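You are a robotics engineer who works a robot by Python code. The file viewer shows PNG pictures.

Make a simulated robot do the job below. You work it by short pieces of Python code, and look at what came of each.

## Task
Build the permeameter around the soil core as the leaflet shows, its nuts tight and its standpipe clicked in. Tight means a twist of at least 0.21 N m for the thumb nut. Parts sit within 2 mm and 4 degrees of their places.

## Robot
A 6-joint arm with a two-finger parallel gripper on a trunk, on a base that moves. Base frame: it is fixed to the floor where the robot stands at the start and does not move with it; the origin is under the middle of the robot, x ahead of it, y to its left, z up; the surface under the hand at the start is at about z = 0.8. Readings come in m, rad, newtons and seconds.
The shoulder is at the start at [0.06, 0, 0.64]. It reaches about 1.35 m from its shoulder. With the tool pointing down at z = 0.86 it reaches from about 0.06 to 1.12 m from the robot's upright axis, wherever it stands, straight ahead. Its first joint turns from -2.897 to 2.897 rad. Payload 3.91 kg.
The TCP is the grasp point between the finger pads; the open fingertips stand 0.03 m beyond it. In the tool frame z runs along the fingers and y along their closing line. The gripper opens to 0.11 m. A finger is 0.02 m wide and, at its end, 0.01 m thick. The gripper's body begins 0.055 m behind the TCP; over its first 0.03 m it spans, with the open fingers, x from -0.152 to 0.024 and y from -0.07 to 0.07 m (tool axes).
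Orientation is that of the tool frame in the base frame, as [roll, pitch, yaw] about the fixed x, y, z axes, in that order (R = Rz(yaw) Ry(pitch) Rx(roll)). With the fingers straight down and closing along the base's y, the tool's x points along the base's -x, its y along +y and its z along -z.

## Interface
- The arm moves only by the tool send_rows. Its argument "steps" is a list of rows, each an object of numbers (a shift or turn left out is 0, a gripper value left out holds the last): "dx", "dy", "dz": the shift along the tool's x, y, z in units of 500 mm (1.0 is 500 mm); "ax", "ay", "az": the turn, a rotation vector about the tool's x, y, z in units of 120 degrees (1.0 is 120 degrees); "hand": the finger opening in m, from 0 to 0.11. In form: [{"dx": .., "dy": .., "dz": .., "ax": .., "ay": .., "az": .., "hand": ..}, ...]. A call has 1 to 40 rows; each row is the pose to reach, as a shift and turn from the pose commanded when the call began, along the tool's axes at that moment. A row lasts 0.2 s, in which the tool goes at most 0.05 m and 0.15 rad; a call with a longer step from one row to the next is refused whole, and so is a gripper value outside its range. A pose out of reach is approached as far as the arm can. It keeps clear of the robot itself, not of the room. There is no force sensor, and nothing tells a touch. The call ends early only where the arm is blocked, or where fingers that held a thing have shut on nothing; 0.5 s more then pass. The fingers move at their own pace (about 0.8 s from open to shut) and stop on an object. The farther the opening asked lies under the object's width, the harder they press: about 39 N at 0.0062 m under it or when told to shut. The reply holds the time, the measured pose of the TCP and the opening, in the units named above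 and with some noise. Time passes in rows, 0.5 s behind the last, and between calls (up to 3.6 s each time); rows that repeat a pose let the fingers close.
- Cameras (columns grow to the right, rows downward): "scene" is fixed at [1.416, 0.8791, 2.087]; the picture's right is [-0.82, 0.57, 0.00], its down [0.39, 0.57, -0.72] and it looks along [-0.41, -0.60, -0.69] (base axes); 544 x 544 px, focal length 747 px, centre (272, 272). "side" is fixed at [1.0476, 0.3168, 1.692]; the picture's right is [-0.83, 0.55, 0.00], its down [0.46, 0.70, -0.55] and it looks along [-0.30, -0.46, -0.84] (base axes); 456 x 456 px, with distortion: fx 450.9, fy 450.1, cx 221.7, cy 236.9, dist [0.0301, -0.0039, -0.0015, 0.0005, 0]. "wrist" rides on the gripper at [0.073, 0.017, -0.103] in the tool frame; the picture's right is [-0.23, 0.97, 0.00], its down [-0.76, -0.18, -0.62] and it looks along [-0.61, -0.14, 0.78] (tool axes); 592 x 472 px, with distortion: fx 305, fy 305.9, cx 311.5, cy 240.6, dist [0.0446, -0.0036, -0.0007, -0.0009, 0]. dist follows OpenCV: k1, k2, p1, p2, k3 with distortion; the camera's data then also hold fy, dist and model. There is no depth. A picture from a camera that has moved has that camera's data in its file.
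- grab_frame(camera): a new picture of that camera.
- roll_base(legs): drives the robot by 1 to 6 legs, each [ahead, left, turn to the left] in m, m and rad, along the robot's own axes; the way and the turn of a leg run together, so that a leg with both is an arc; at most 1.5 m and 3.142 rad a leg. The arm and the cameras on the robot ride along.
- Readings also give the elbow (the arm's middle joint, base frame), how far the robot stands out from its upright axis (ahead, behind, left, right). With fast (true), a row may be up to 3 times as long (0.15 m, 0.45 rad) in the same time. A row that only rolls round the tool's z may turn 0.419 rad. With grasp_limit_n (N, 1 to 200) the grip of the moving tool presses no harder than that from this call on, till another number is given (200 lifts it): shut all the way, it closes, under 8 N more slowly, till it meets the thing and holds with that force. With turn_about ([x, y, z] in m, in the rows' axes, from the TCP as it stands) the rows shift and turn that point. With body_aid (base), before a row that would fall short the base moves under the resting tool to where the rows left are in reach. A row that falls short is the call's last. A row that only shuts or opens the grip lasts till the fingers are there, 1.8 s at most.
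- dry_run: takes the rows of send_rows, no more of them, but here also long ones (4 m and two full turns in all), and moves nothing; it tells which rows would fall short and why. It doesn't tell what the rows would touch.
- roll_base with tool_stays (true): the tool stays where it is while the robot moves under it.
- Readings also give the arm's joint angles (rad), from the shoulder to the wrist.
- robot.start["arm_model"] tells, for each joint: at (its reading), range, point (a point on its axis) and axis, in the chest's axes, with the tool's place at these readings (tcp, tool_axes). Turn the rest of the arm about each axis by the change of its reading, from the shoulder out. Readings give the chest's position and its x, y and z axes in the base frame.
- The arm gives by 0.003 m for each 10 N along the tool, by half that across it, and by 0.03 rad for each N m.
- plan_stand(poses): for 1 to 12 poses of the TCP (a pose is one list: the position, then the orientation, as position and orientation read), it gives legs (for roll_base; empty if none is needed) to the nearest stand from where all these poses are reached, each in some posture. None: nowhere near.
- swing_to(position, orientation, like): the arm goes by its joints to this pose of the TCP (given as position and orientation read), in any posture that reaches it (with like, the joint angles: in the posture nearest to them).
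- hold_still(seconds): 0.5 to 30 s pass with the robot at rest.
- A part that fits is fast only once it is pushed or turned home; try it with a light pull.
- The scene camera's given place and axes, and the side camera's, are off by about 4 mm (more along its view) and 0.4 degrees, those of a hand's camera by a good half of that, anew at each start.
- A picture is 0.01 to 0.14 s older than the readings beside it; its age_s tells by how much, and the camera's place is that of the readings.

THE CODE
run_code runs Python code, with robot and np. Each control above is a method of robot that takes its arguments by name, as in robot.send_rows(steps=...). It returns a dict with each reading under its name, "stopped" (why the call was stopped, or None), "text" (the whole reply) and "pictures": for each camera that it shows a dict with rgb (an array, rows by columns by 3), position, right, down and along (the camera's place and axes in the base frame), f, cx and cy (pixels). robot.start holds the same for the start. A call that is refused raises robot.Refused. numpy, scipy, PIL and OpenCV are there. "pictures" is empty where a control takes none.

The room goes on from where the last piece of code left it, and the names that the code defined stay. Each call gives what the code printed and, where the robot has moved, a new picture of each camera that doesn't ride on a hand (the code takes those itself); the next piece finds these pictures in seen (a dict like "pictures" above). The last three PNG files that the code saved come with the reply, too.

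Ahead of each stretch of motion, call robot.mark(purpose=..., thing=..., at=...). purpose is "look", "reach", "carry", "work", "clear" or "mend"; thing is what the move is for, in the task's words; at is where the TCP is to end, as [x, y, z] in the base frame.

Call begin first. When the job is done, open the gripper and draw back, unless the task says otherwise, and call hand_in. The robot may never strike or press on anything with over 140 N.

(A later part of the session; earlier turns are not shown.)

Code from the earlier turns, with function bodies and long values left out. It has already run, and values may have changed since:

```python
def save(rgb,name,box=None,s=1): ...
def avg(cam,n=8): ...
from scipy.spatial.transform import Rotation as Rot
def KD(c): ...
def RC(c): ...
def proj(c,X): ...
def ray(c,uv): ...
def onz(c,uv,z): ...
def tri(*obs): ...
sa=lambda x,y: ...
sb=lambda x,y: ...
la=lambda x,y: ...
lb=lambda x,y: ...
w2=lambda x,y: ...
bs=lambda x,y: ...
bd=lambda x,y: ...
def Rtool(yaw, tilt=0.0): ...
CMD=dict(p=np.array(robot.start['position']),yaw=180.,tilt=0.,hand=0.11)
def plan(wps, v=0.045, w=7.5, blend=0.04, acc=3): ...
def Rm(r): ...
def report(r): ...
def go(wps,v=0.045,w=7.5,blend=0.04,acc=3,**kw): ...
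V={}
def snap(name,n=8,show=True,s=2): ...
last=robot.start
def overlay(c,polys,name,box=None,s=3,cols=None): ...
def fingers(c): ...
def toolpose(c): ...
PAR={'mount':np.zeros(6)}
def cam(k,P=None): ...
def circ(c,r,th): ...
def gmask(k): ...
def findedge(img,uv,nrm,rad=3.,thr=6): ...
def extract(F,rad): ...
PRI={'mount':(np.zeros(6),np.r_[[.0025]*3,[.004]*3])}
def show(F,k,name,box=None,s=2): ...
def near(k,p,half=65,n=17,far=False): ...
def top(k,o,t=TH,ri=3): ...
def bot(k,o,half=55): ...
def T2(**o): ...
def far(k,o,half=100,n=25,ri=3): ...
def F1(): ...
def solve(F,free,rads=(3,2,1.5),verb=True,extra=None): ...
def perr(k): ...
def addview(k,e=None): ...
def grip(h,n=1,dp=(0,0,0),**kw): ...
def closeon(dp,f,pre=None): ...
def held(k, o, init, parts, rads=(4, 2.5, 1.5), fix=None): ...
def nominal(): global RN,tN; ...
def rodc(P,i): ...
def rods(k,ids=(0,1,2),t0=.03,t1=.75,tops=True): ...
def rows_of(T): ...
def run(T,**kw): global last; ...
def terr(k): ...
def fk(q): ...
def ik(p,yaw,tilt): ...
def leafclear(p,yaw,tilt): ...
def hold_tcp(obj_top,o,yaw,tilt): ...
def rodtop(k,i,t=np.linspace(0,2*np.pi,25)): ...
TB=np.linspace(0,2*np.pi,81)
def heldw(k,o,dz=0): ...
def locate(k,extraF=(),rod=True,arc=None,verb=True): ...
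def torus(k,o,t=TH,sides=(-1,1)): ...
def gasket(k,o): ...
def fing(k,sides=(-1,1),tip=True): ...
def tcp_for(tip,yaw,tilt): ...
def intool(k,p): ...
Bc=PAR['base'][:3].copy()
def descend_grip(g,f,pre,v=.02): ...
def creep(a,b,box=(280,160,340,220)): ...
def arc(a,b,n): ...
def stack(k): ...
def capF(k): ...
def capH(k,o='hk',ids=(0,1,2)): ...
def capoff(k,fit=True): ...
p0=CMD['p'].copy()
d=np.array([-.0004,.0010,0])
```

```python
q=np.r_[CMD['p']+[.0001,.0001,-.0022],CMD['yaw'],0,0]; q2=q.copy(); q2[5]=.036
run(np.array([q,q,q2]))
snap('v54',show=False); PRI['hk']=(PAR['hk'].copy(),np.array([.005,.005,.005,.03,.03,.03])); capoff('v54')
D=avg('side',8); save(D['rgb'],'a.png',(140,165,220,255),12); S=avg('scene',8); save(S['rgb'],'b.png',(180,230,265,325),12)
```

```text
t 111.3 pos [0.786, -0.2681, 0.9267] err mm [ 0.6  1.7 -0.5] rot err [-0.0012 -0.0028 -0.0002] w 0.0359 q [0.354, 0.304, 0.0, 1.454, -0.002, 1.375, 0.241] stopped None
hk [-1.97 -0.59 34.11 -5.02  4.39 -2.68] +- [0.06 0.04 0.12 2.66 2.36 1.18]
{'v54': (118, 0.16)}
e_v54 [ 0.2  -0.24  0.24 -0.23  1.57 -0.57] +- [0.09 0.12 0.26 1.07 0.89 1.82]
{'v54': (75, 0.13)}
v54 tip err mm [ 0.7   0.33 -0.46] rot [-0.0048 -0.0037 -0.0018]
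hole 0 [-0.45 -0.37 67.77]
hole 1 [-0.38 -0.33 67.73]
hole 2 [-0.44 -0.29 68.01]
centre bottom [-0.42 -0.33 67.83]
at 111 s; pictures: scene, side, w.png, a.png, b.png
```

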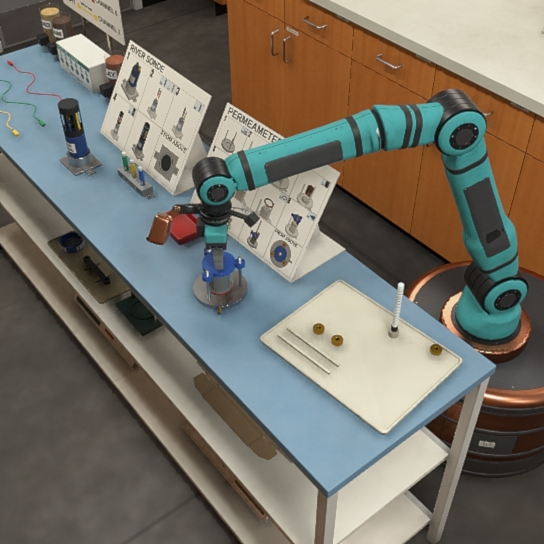

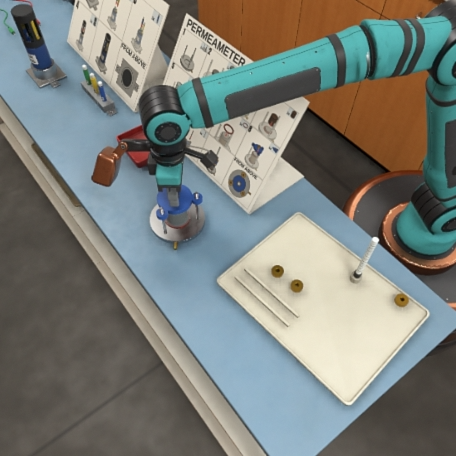

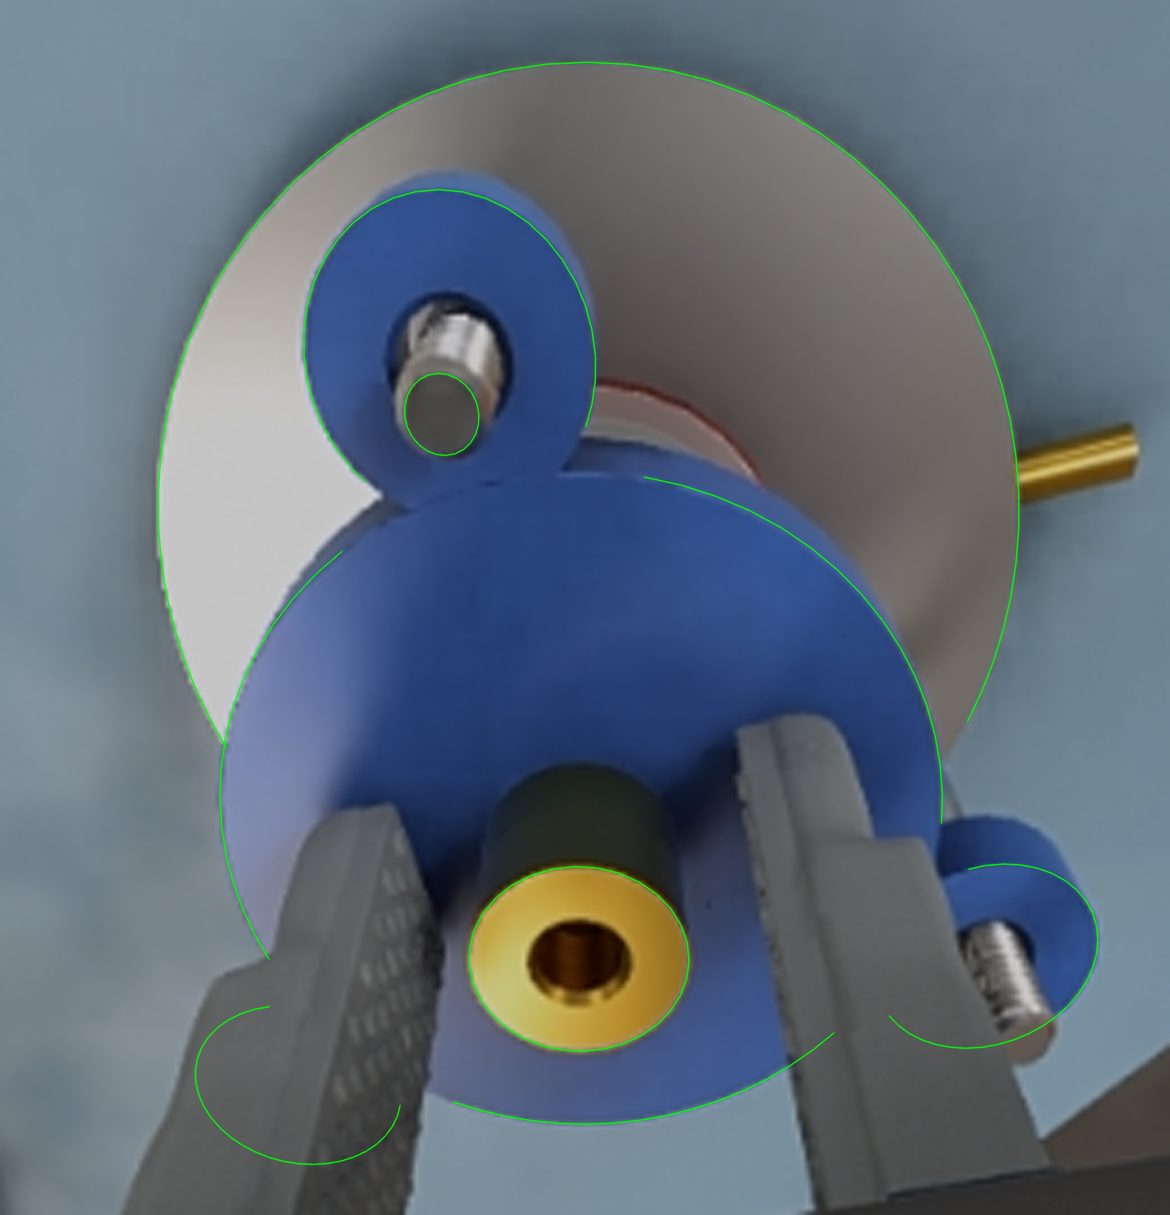

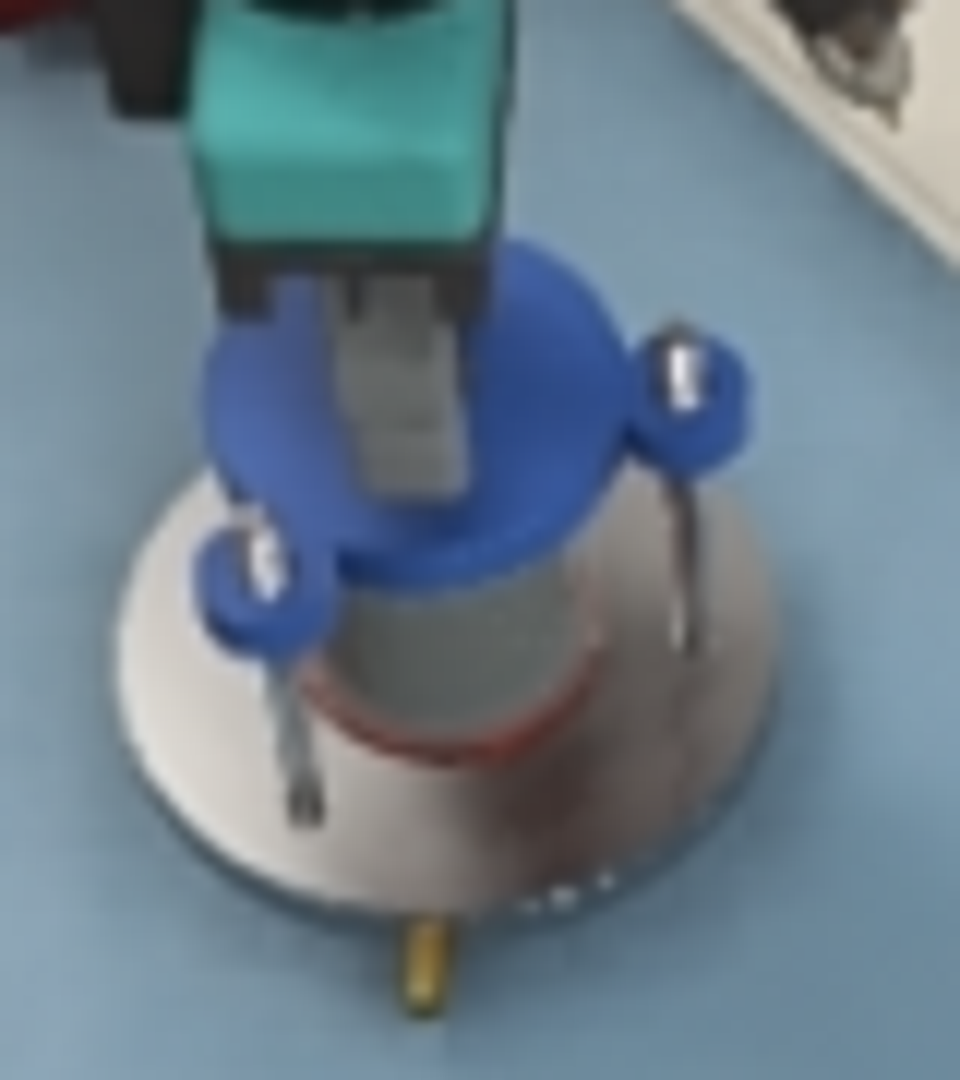

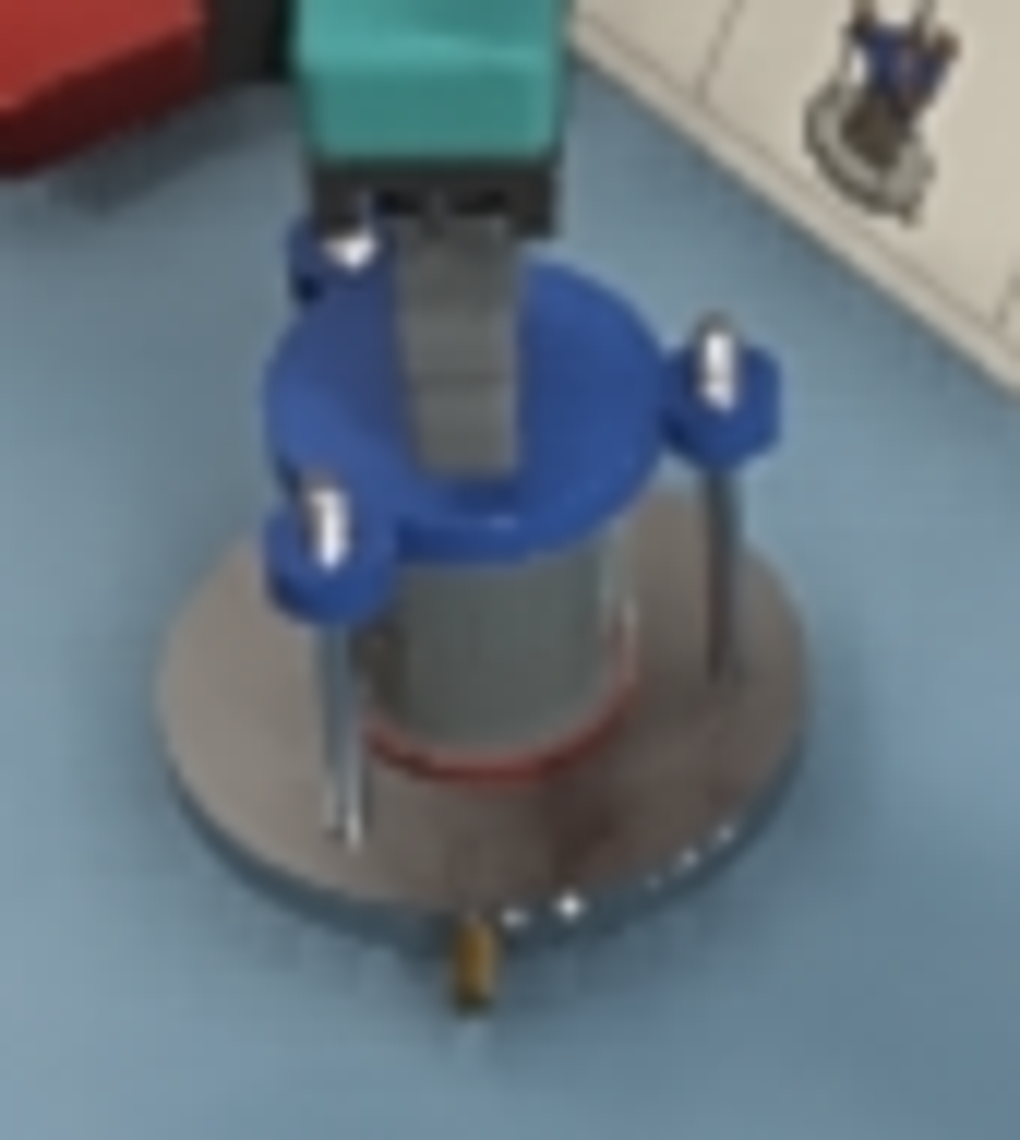

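```python
PAR['cap2']=np.r_[Bc+[-.0004,-.0003,.0798],PAR['base'][4]]
def gon(r,ph,t):
    d=(t-ph+np.pi/12)%(np.pi/6)-np.pi/12; return r/np.cos(d)
PAR['nd']=np.array([.014,.014])
def nutF(k,o,half=105,botF=True):
    def mk(dz):
        def fn(P,c,t):
            a=t+P[o][3]*50; r=gon(P['nd'][0],0,t); return np.c_[P[o][0]+r*np.cos(a),P[o][1]+r*np.sin(a),np.full(len(t),P[o][2]-dz*P['nd'][1])]
        return fn
    t=np.radians((np.arange(12)[:,None]*30+np.array([-10,-4,4,10])).ravel()); d=cam(k)['position']-PAR[o][:3]
    rel=(t+PAR[o][3]*50-np.arctan2(d[1],d[0]))%(2*np.pi); i=np.argsort(rel); t=t[i]; rel=np.degrees(rel[i])
    out=[(k,mk(0),t[np.abs(rel-180)<half],True)]
    if botF: out.append((k,mk(1),np.r_[t[rel>300],t[rel<60]],True))
    return out
for n,ks in(('1',('v15','v16','v49')),('2',('v42','v22')),('3',('v34',))):
    o='N'+n; best=[]
    for ph in range(0,30,5):
        PAR[o]=np.r_[PAR['nut'+n][:2],.8164,np.radians(ph)/50]; PRI[o]=(PAR[o].copy(),np.array([.003,.003,.0007,.003]))
        Fn=sum([nutF(k,o,88) for k in ks],[]); O=solve(Fn,[o],(3,1.5),False)
        r=np.concatenate([((proj(cam(k),fn(PAR,cam(k),t))-e)*nn).sum(1) for k,fn,t,e,nn in O]); best.append((np.mean(np.abs(r)),PAR[o].copy()))
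    s,PAR[o]=min(best,key=lambda x:x[0]); print(o,PAR[o][:3],np.degrees(PAR[o][3]*50)%30,s)
solve(sum([nutF(k,'N1',88) for k in('v15','v16','v49')],[])+nutF('v42','N2',88)+nutF('v22','N2',88),['N1','N2','nd'])
show(nutF('v16','N1'),'v16','a.png',(110,60,230,180),7)
def flatyaw(o,near_): a=np.degrees(PAR[o][3]*50); return a+30*round((near_-a)/30)
y1=flatyaw('N1',205); g=tcp_for(PAR['N1'][:3]-[0,0,.011],y1,0); print(y1)
robot.mark(purpose='reach',thing='thumb nut',at=g.tolist())
go([(CMD['p']+[0,0,.06],),(g+[0,0,.09],y1,0,.046),(g+[-.0015,0,.026],)],v=.045,blend=.025)
snap('v55',show=False); addview('v55'); Fk=nutF('v55','N1',88)+nutF('v55','N2',88); solve(Fk,['e_v55'],(5,3,2,1.5)); terr('v55'); print(intool('v55',PAR['N1']))
show(Fk,'v55','w.png',(150,30,550,280),3)
```

```text
N1 [ 0.6758 -0.0215  0.8162] 27.63852745193133 0.445564881425881
N2 [0.6627 0.0308 0.8163] 27.092040098229187 0.365992437294817
N3 [0.4991 0.1805 0.8161] 20.73818322141893 0.3250737240217352
N1 [675.62 -21.48 816.74  -1.61] +- [0.05 0.07 0.16 0.34]
N2 [662.65  30.79 816.98   9.25] +- [0.07 0.12 0.19 0.52]
nd [13.52 14.94] +- [0.07 0.33]
{'v15': (34, 0.18), 'v16': (37, 0.15), 'v49': (36, 0.19), 'v42': (38, 0.13), 'v22': (36, 0.09)}
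205.38677602399838
t 115.1 pos [0.6742, -0.0217, 0.8647] err mm [ 0.1 -0.2 -0.3] rot err [-0.0024 -0.0033 -0.0005] w 0.0449 q [0.033, 0.063, 0.0, 1.881, -0.002, 1.19, -0.475] stopped None
e_v55 [-0.23 -0.71  0.06  0.25  0.16 -0.73] +- [0.19 0.14 0.26 1.85 1.97 1.68]
{'v55': (64, 0.12)}
v55 tip err mm [ 0.21 -0.91 -1.58] rot [-0.0014 -0.0032 -0.001 ]
[-0.0015  0.0003  0.0467]
at 115 s; pictures: scene, side, a.png, w.png
```

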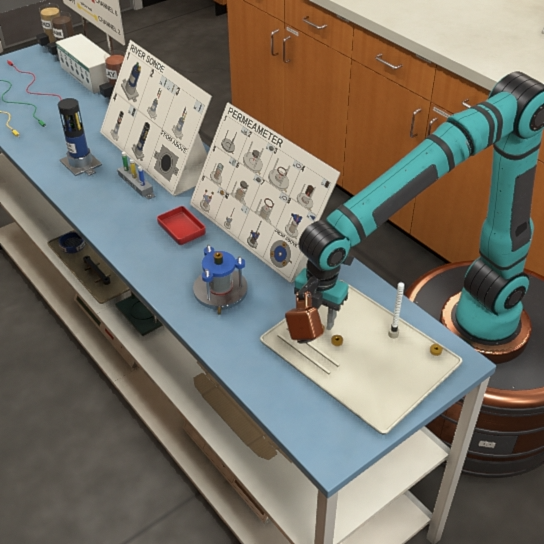

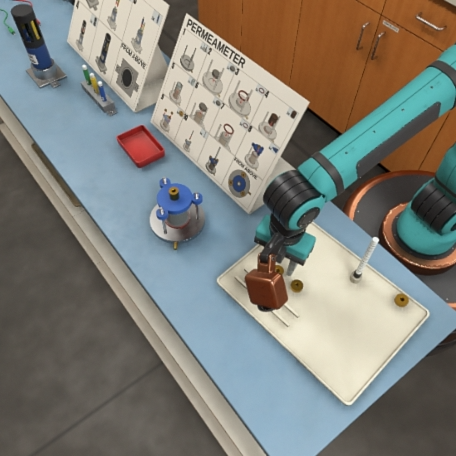

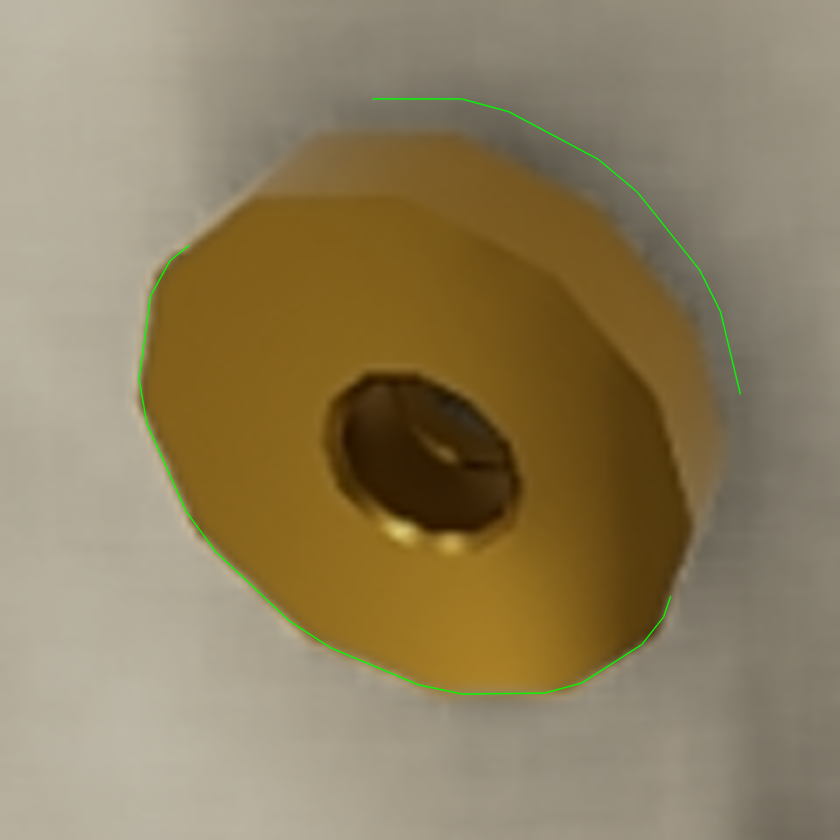

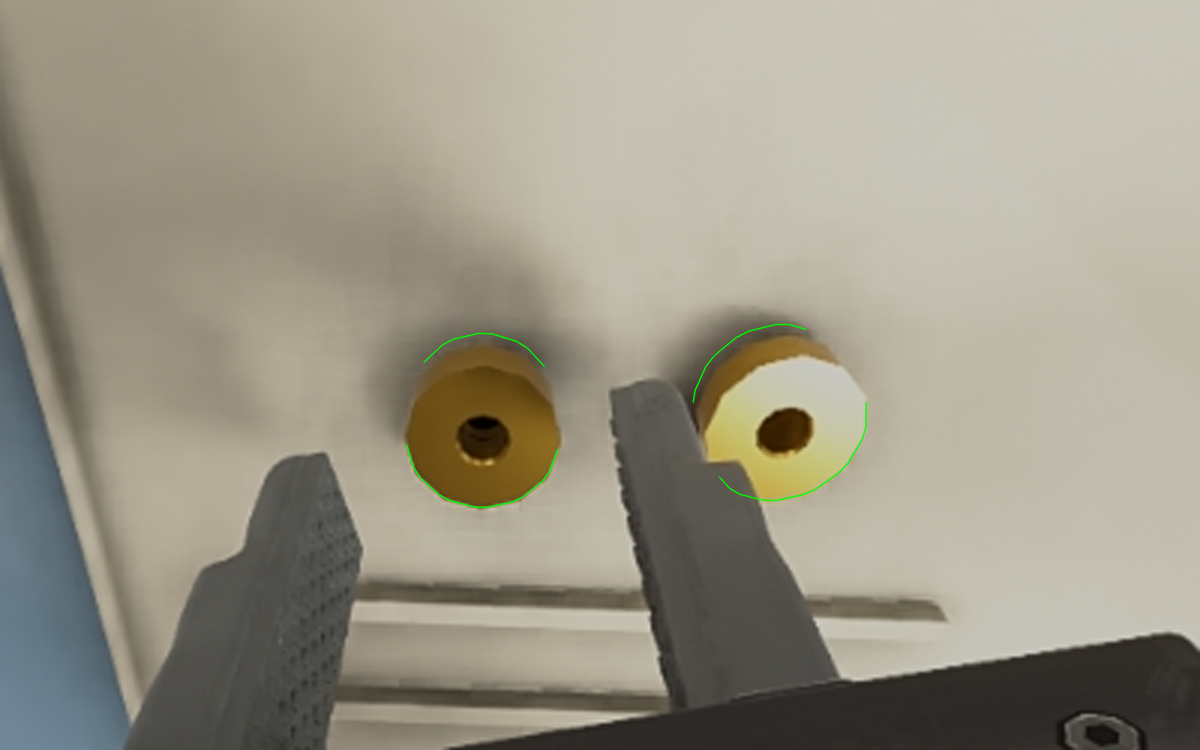

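```python
PAR['nd']=np.array([.01352,.0095]); PRI['nd']=(PAR['nd'].copy(),.003)
solve(sum([nutF(k,'N1',181) for k in('v15','v16','v49','v55')],[])+sum([nutF(k,'N2',181) for k in('v42','v22','v55')],[])+nutF('v34','N3',181),['N1','N2','N3','nd','e_v55'],(2,1.5)); terr('v55')
d=intool('v55',PAR['N1']); print(d,[flatyaw(o,205) for o in('N1','N2','N3')])
R=Rtool(CMD['yaw']); y1=flatyaw('N1',205)
go([(CMD['p']+R@(d-[-.0004,0,.0228]),y1,0,.038)],v=.015,acc=2)
snap('v56',show=False); addview('v56'); Fk=nutF('v56','N1',181); solve(Fk,['e_v56'],(5,3,2,1.5)); terr('v56'); print(intool('v56',PAR['N1']))
show(Fk,'v56','w.png',(200,100,450,280),4)
```

```text
N1 [675.62 -21.48 816.78  -1.61] +- [0.03 0.04 0.08 0.19]
N2 [662.65  30.74 816.93   9.13] +- [0.04 0.07 0.1  0.29]
N3 [499.17 180.76 817.64   7.07] +- [0.08 0.14 0.35 0.33]
nd [13.53  9.5 ] +- [0.02 0.09]
e_v55 [-0.36 -0.74  0.28 -0.34  0.29 -0.46] +- [0.15 0.12 0.26 1.86 1.93 1.53]
{'v15': (64, 0.1), 'v16': (64, 0.08), 'v49': (64, 0.07), 'v55': (113, 0.09), 'v42': (61, 0.1), 'v22': (63, 0.1), 'v34': (64, 0.09)}
v55 tip err mm [ 0.07 -0.96 -1.36] rot [-0.002  -0.003  -0.0007]
[-0.0017  0.0003  0.0469] [np.float64(205.38562713846562), np.float64(206.16625916127023), np.float64(200.2619396614247)]
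t 116.3 pos [0.6767, -0.0199, 0.8394] err mm [ 1.6  0.8 -1.5] rot err [-0.0014 -0.0007 -0.0005] w 0.0379 q [0.031, 0.079, 0.0, 1.908, -0.002, 1.15, -0.471] stopped None
e_v56 [-0.18 -0.76  0.7  -0.12 -0.35 -0.01] +- [0.16 0.08 0.31 1.97 1.95 1.99]
{'v56': (64, 0.08)}
v56 tip err mm [ 0.55 -0.1  -1.4 ] rot [-0.0022  0.0009 -0.001 ]
[ 0.0004 -0.0006  0.0228]
at 116 s; pictures: scene, side, w.png
```

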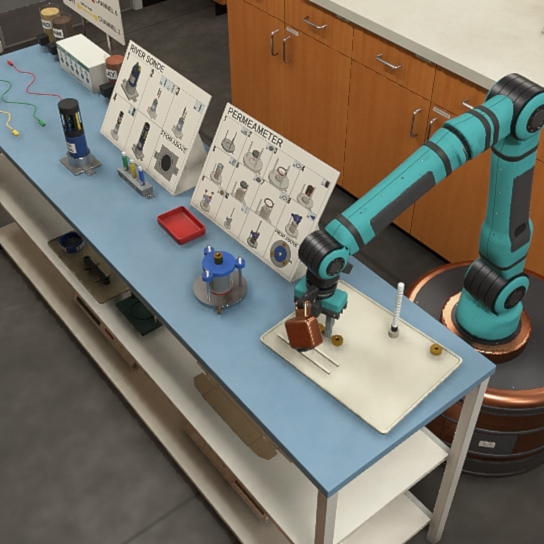

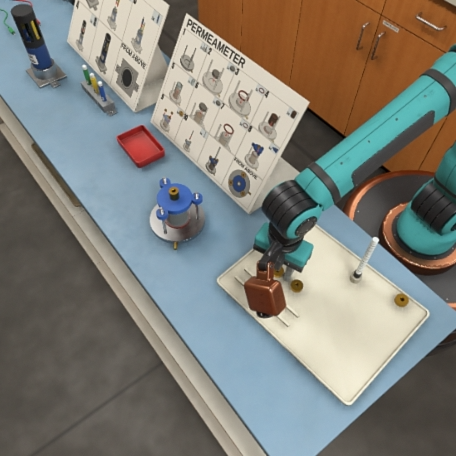

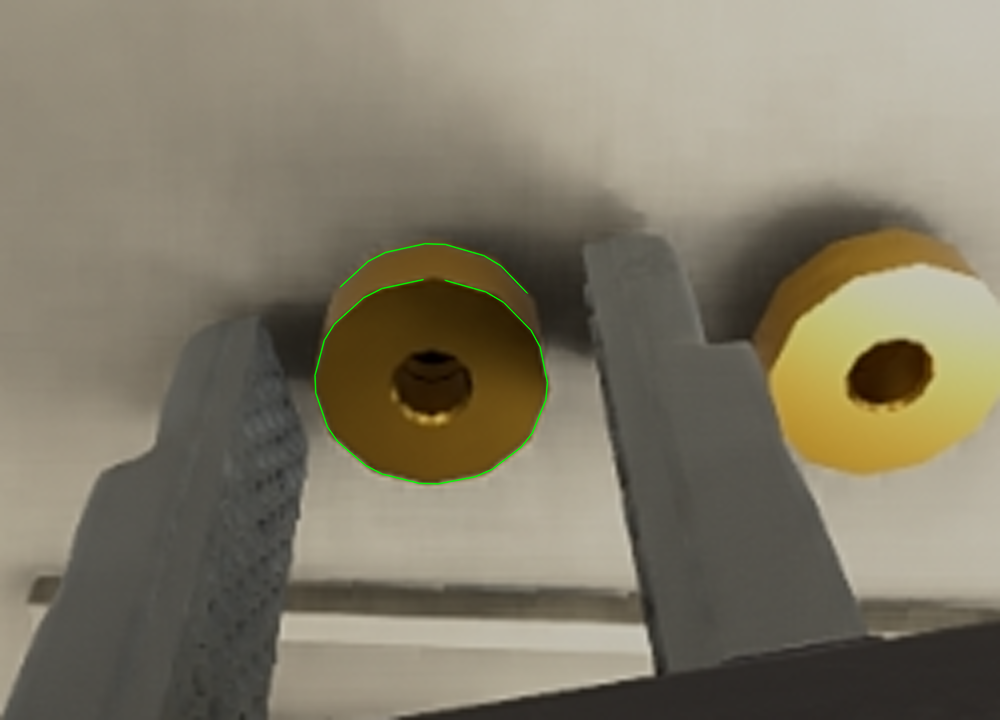

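```python
closeon(R@np.array([.0005,-.0003,.0003]),12)
def nutH(k,o='hn'):
    def mk(dz):
        def fn(P,c,t):
            r=gon(P['nd'][0],0,t); X=np.c_[r*np.cos(t),r*np.sin(t),np.full(len(t),dz*P['nd'][1])]
            return c['tp']+(X@(Rot.from_rotvec([P[o][3],P[o][4],0])*Rot.from_rotvec([0,0,P[o][5]])).as_matrix().T+P[o][:3])@c['tR'].T
        return fn
    t=np.radians((np.arange(-6,6)[:,None]*30+np.array([-11,-6,0,6,11])).ravel()); rel=np.degrees(t+PAR[o][5])-14
    return [(k,mk(0),t,True),(k,mk(1),t[np.abs(rel)<60],True)]
def heldnut(k,init=None,verb=True):
    if init is not None: PAR['hn']=np.array(init,float)
    PRI['hn']=(PAR['hn'].copy(),np.array([.003,.002,.003,.01,.02,.2])); Fh=nutH(k); solve(Fh,['hn'],(3,2,1.5),verb); return Fh
snap('v57',show=False); heldnut('v57',[0,0,.0228,0,0,0])
assert .025<last['width']<.028
rA=rodc(PAR,0); RT=.0964
robot.mark(purpose='carry',thing='thumb nut',at=(rA+[0,0,RT+.014+.0228]).tolist())
h=hold_tcp(rA+[0,0,RT+.014+.006],'hn',320,0)-[.0005,0,-.0008]
T=plan([(CMD['p']+[0,0,.04],),([.72,-.15,.98],290),([h[0],h[1],.985],320),(h,)],v=.04,w=8.2,blend=.02); print(len(T),robot.dry_run(steps=rows_of(T))['text'])
run(T)
snap('v58',show=False); Fh=heldnut('v58'); addview('v58'); print(last['text'])
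def capW(k):
    s=PAR['cap'].copy(); PAR['cap']=PAR['cap2']; out=capF(k); PAR['cap']=s
    return [(k,(lambda P,c,t,fn=fn:fn(dict(P,cap=P['cap2']),c,t)),t,m) for k,fn,t,m in out]
show(Fh+capW('v58')+[top('v58','base',TB)]+[rodtop('v58',i) for i in range(3)],'v58','w.png',(0,0,592,330),2.5)
```

```text
t 117.6 pos [0.675, -0.0197, 0.8402] err mm [ 0.2  1.4 -0.4] rot err [-0.0018  0.0025 -0.0005] w 0.0262 q [0.031, 0.08, 0.0, 1.908, -0.003, 1.152, -0.471] stopped None
hn [-0.36 -0.   22.17 -1.91  2.87 -1.4 ] +- [ 0.25  0.1   0.5   8.23  8.63 21.81]
{'v57': (50, 0.1)}
18 every row is in reach
t 122.4 pos [0.7462, -0.2404, 0.9508] err mm [-0.   2.5 -1.4] rot err [-0.0007  0.0032  0.0011] w 0.0265 q [0.337, 0.223, 0.0, 1.52, 0.0, 1.398, -2.782] stopped None
hn [-0.4  -0.02 22.31 -0.27 -0.09  3.71] +- [ 0.23  0.1   0.45  8.36  8.18 20.98]
{'v58': (51, 0.07)}
time_s: 122.4
position: [0.7462, -0.2404, 0.9508]
orientation: [3.139, 0.002, -0.697]
width: 0.0265
joint angles: [0.337, 0.223, 0.0, 1.52, 0.0, 1.398, -2.782]
elbow: [0.2249, -0.056, 1.2077]
joints allow a turn about the tool's z of: [5.76, -0.175]
robot x, y, heading: [0.0024, -0.0001, 0.001]
stands out: [0.815, 0.305, 0.305, 0.326]
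chest position: [0.0633, -0.0001, 0.6399]
chest axes: [[1.0, 0.0, -0.004], [0.0, 1.0, 0.001], [0.004, -0.001, 1.0]]
at 122 s; pictures: scene, side, w.png
```

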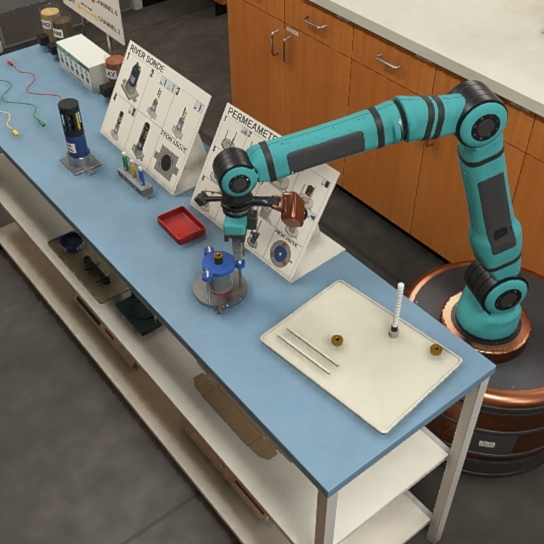

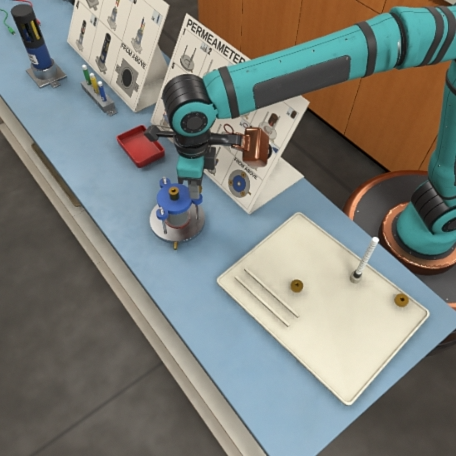

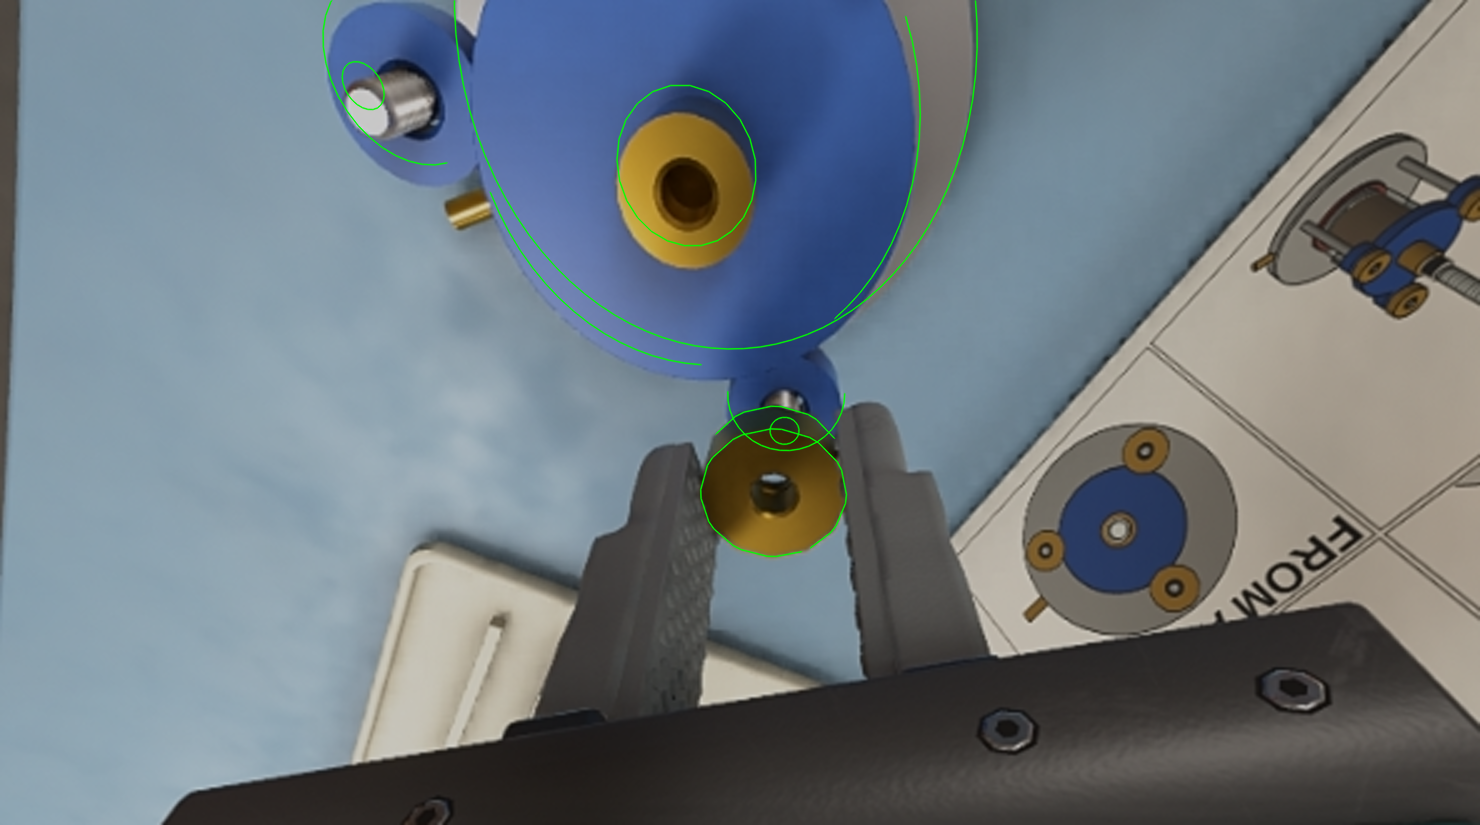

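```python
def loccap(k,e0=None,rodids=(),base=None,rads=(5,3,2,1.5),verb=True):
    addview(k,e0); PRI['e_'+k]=(PAR['e_'+k].copy(),np.r_[[.002]*3,[.003]*3])
    Fk=capW(k)+[rodtop(k,i)[:3]+(True,) for i in rodids]+([top(k,'base',arc(*base,20))] if base else [])
    solve(Fk,['e_'+k],rads,verb); terr(k); return Fk
Fk=loccap('v58',np.r_[Rtool(320)[:,0]*.003,0,0,0],(2,),(165,235))
def nutw(k,dz=.014):
    c=cam(k); return c['tp']+c['tR']@(PAR['hn'][:3]+[0,0,dz])
print('nut bottom - rod top',((nutw('v58')-rA-[0,0,RT])*1e3).round(2))
ks=['v25','v26','v27','v30','v31','v32','v33','v38','v39','v41','v44','v45','v46','v47','v48','v51','v52','v53','v54']
m=np.mean([PAR['e_'+k][:3] for k in ks],0); print('mean e at yaw146',m,np.std([PAR['e_'+k][:3] for k in ks],0))
def E3(k):
    c=cam(k); return np.array([c['tp']-toolpose(V[k])[0],c['tp']-V[k]['tcp'],c['tp']-V[k]['cmd']['p']])
m=np.mean([E3(k) for k in ks],0); print(m*1e3,E3('v58')*1e3,sep='\n')
A=(Rtool(320)-Rtool(146))[:2,:2]; print('model tcp minus axis, tool xy',np.linalg.solve(A,(E3('v58')-m)[:,:2].T).T*1e3)
show(Fh+Fk+[rodtop('v58',0)],'v58','w.png',(100,0,450,250),4)
```

```text
e_v58 [ 1.76 -3.   -0.21 -0.74  1.74  0.92] +- [0.07 0.12 0.12 1.55 1.09 1.24]
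{'v58': (122, 0.12)}
v58 tip err mm [ 1.52  1.47 -1.63] rot [-0.0004  0.0056  0.0019]
nut bottom - rod top [0.96 1.51 5.04]
mean e at yaw146 [ 0.0007 -0.0002 -0.0002] [0.0006 0.0007 0.0005]
[[ 0.7447 -0.2321 -0.1706]
 [ 0.7303 -1.1606 -0.143 ]
 [ 1.2522  0.2416 -0.354 ]]
[[ 1.7563 -2.9981 -0.213 ]
 [ 1.7278 -1.0534 -0.2456]
 [ 1.6848  1.4868 -1.6265]]
model tcp minus axis, tool xy [[ 1.238   0.8012]
 [ 0.3666 -0.3434]
 [-0.2022 -0.6283]]
at 122 s; pictures: w.png
```

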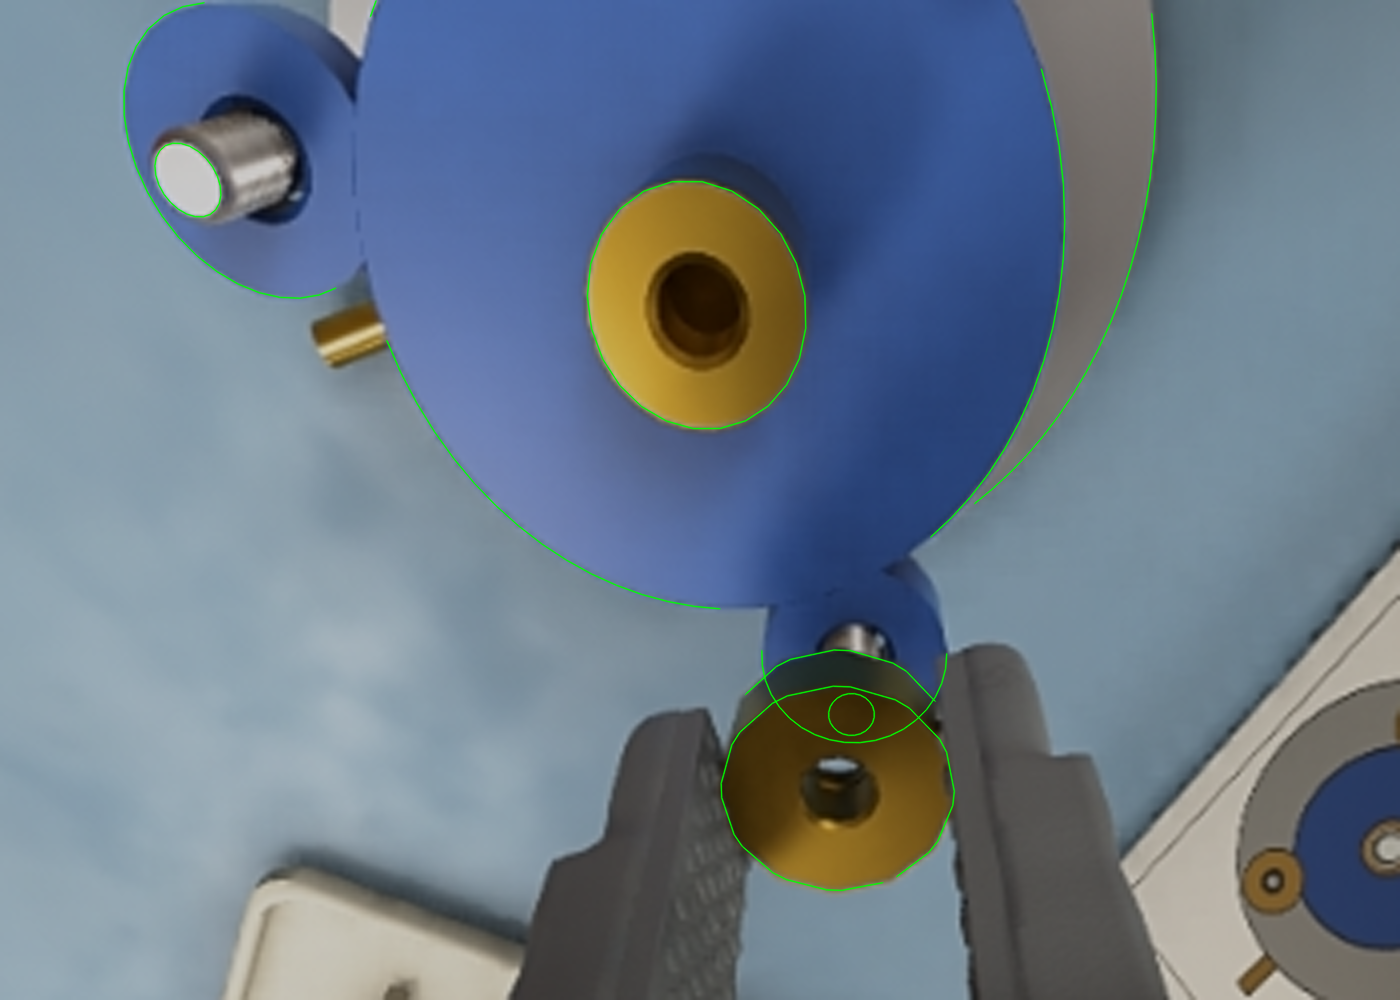

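```python
def nutview(k,i,rodids=(),base=None,e0=None,box=(100,0,500,280),s=3,fitnut=True):
    snap(k,show=False); c=V[k]
    if e0 is None: e0=np.r_[(c['cmd']['p']+[.0014,.0006,-.0003]+c['tcp']+[.001,-.001,0])/2-toolpose(c)[0],0,0,0]; e0[2]=(c['tcp'][2]-toolpose(c)[0][2])/2
    Fk=loccap(k,e0,rodids,base); Fh=heldnut(k) if fitnut else []
    print('nut bottom - rod top',((nutw(k)-rodc(PAR,i)-[0,0,RT])*1e3).round(2),'gap to cap',round((nutw(k)[2]-PAR['cap2'][2])*1e3,2))
    show(Fh+Fk,k,'w.png',box,s)
p0=CMD['p'].copy(); d=np.array([-.0009,-.0012,0])
go([(p0+d+[0,0,-.003],),(p0+d+[0,0,-.0085],)],v=.003,blend=.0015,acc=2)
nutview('v59',0,(2,),(165,235))
```

```text
t 123.6 pos [0.7448, -0.2419, 0.944] err mm [-0.5  2.2  0.3] rot err [-0.0007  0.0032  0.0011] w 0.0265 q [0.34, 0.223, 0.0, 1.534, 0.0, 1.384, -2.786] stopped None
e_v59 [ 1.06 -2.44  0.32  0.6   1.87  0.57] +- [0.07 0.11 0.12 1.47 1.09 1.23]
{'v59': (128, 0.16)}
v59 tip err mm [ 1.4   0.86 -0.75] rot [-0.0006  0.0044  0.0016]
hn [-0.36 -0.03 22.23  0.2  -2.2   8.88] +- [ 0.23  0.1   0.46  8.36  8.54 21.03]
{'v59': (50, 0.1)}
nut bottom - rod top [-0.01 -0.33 -2.51] gap to cap 14.09
at 124 s; pictures: scene, side, w.png
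```

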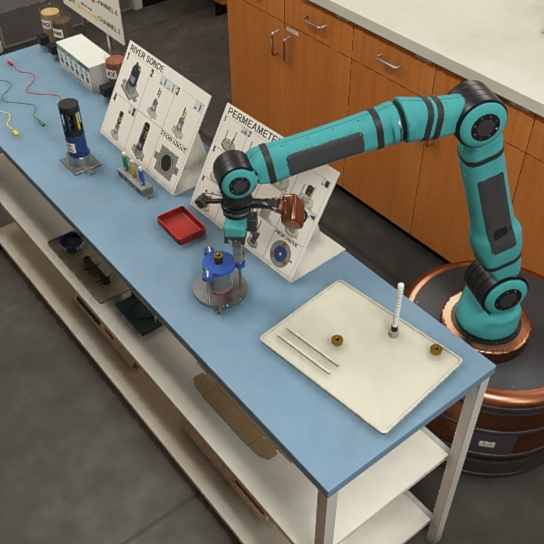

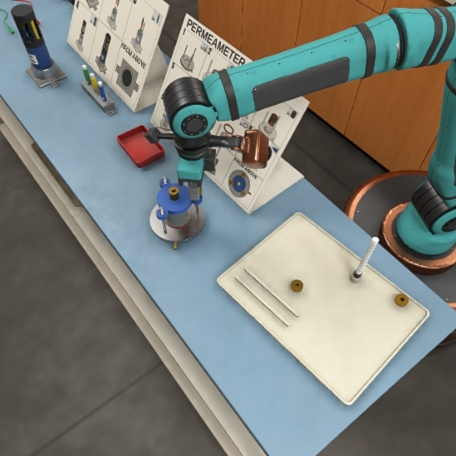

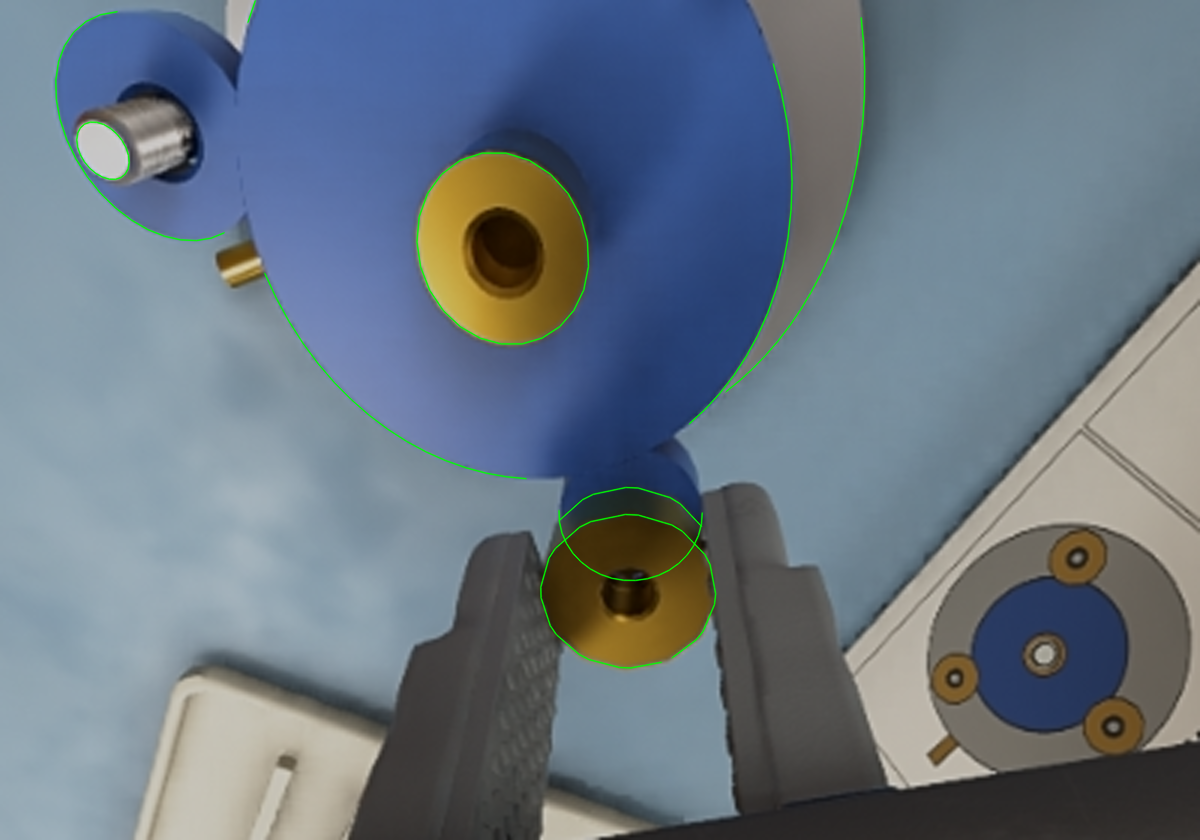

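```python
go([(CMD['p']+[0,.0001,-.0045],)],v=.002,acc=1)
nutview('v60',0,(2,),(165,235))
```

```text
t 124.4 pos [0.7451, -0.2421, 0.9389] err mm [-0.2  1.9 -0.3] rot err [-0.0007  0.0032  0.0011] w 0.0265 q [0.34, 0.223, 0.0, 1.541, 0.0, 1.375, -2.786] stopped None
e_v60 [ 2.98 -1.97  0.43 -1.05  0.69 -1.53] +- [0.06 0.1  0.11 1.45 1.04 1.19]
{'v60': (129, 0.13)}
v60 tip err mm [ 0.96  0.65 -0.37] rot [-0.0002  0.0042  0.002 ]
hn [-0.27 -0.01 22.1  -0.37 -1.04  6.21] +- [ 0.24  0.1   0.48  8.35  8.82 21.49]
{'v60': (51, 0.11)}
nut bottom - rod top [-0.39 -0.51 -6.49] gap to cap 10.11
at 124 s; pictures: scene, side, w.png
```

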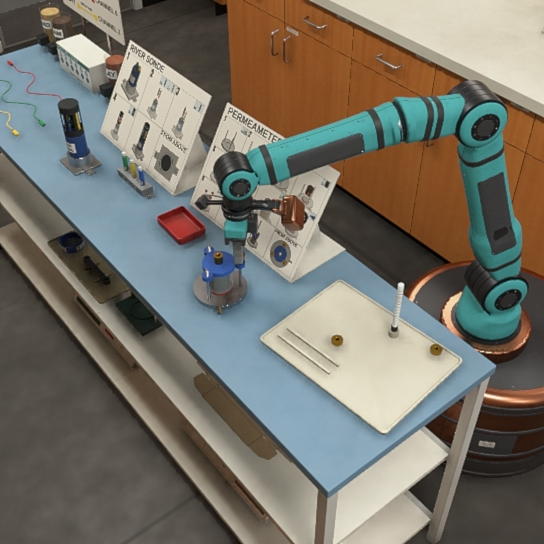

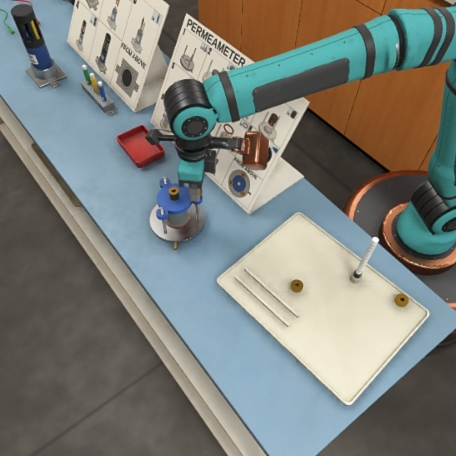

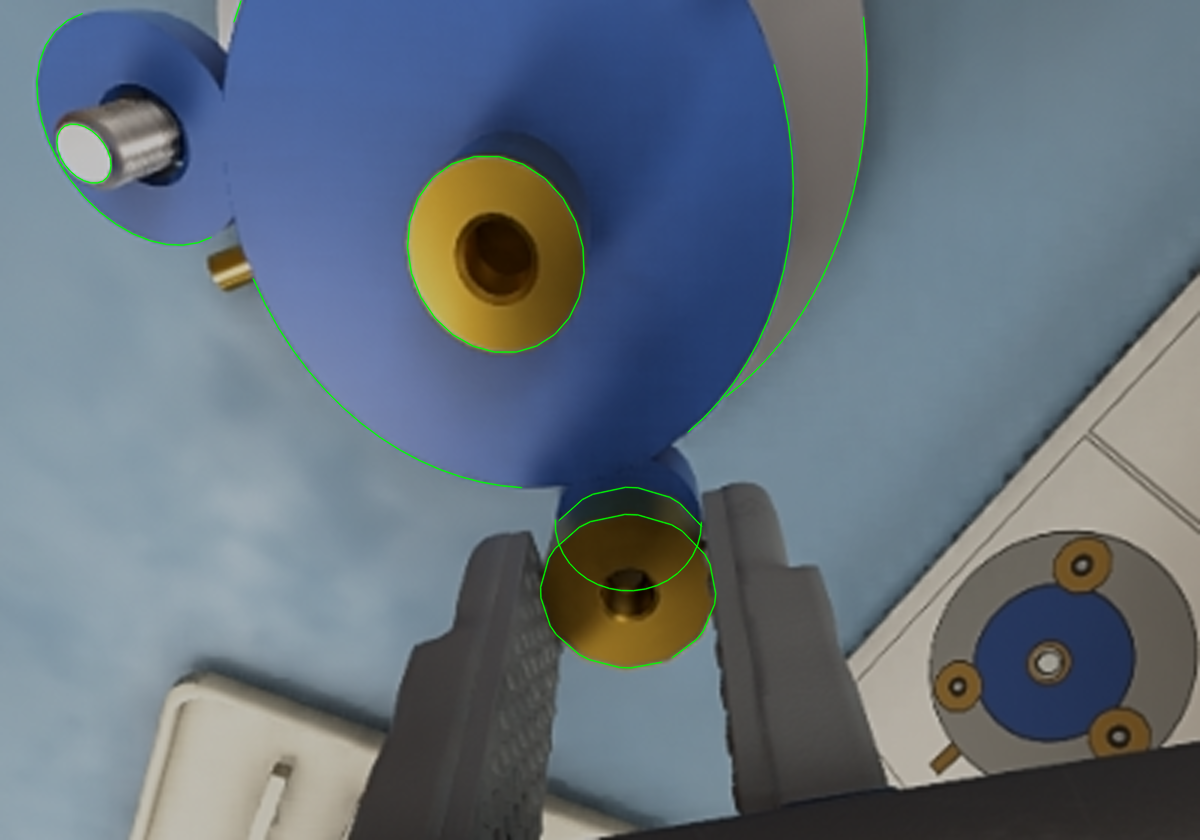

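```python
go([(CMD['p']+[0.0003,.0004,-.005],)],v=.002,acc=1)
nutview('v61',0,(2,),(165,235))
```

```text
t 125.5 pos [0.7455, -0.2422, 0.9335] err mm [-0.1  1.4 -0.7] rot err [-0.0022 -0.002   0.0011] w 0.0257 q [0.34, 0.223, 0.0, 1.548, 0.0, 1.361, -2.786] stopped None
e_v61 [ 3.66 -1.86  0.41  0.67  0.03 -2.42] +- [0.05 0.1  0.11 1.36 0.98 1.15]
{'v61': (131, 0.14)}
v61 tip err mm [1.64 0.18 0.25] rot [-0.0018 -0.0021  0.0008]
hn [ -0.82  -0.02  22.34  -0.95   2.79 141.79] +- [ 0.27  0.11  0.53  8.7   9.44 23.74]
{'v61': (46, 0.12)}
nut bottom - rod top [  0.21  -0.23 -11.12] gap to cap 5.48
at 126 s; pictures: scene, side, w.png
```

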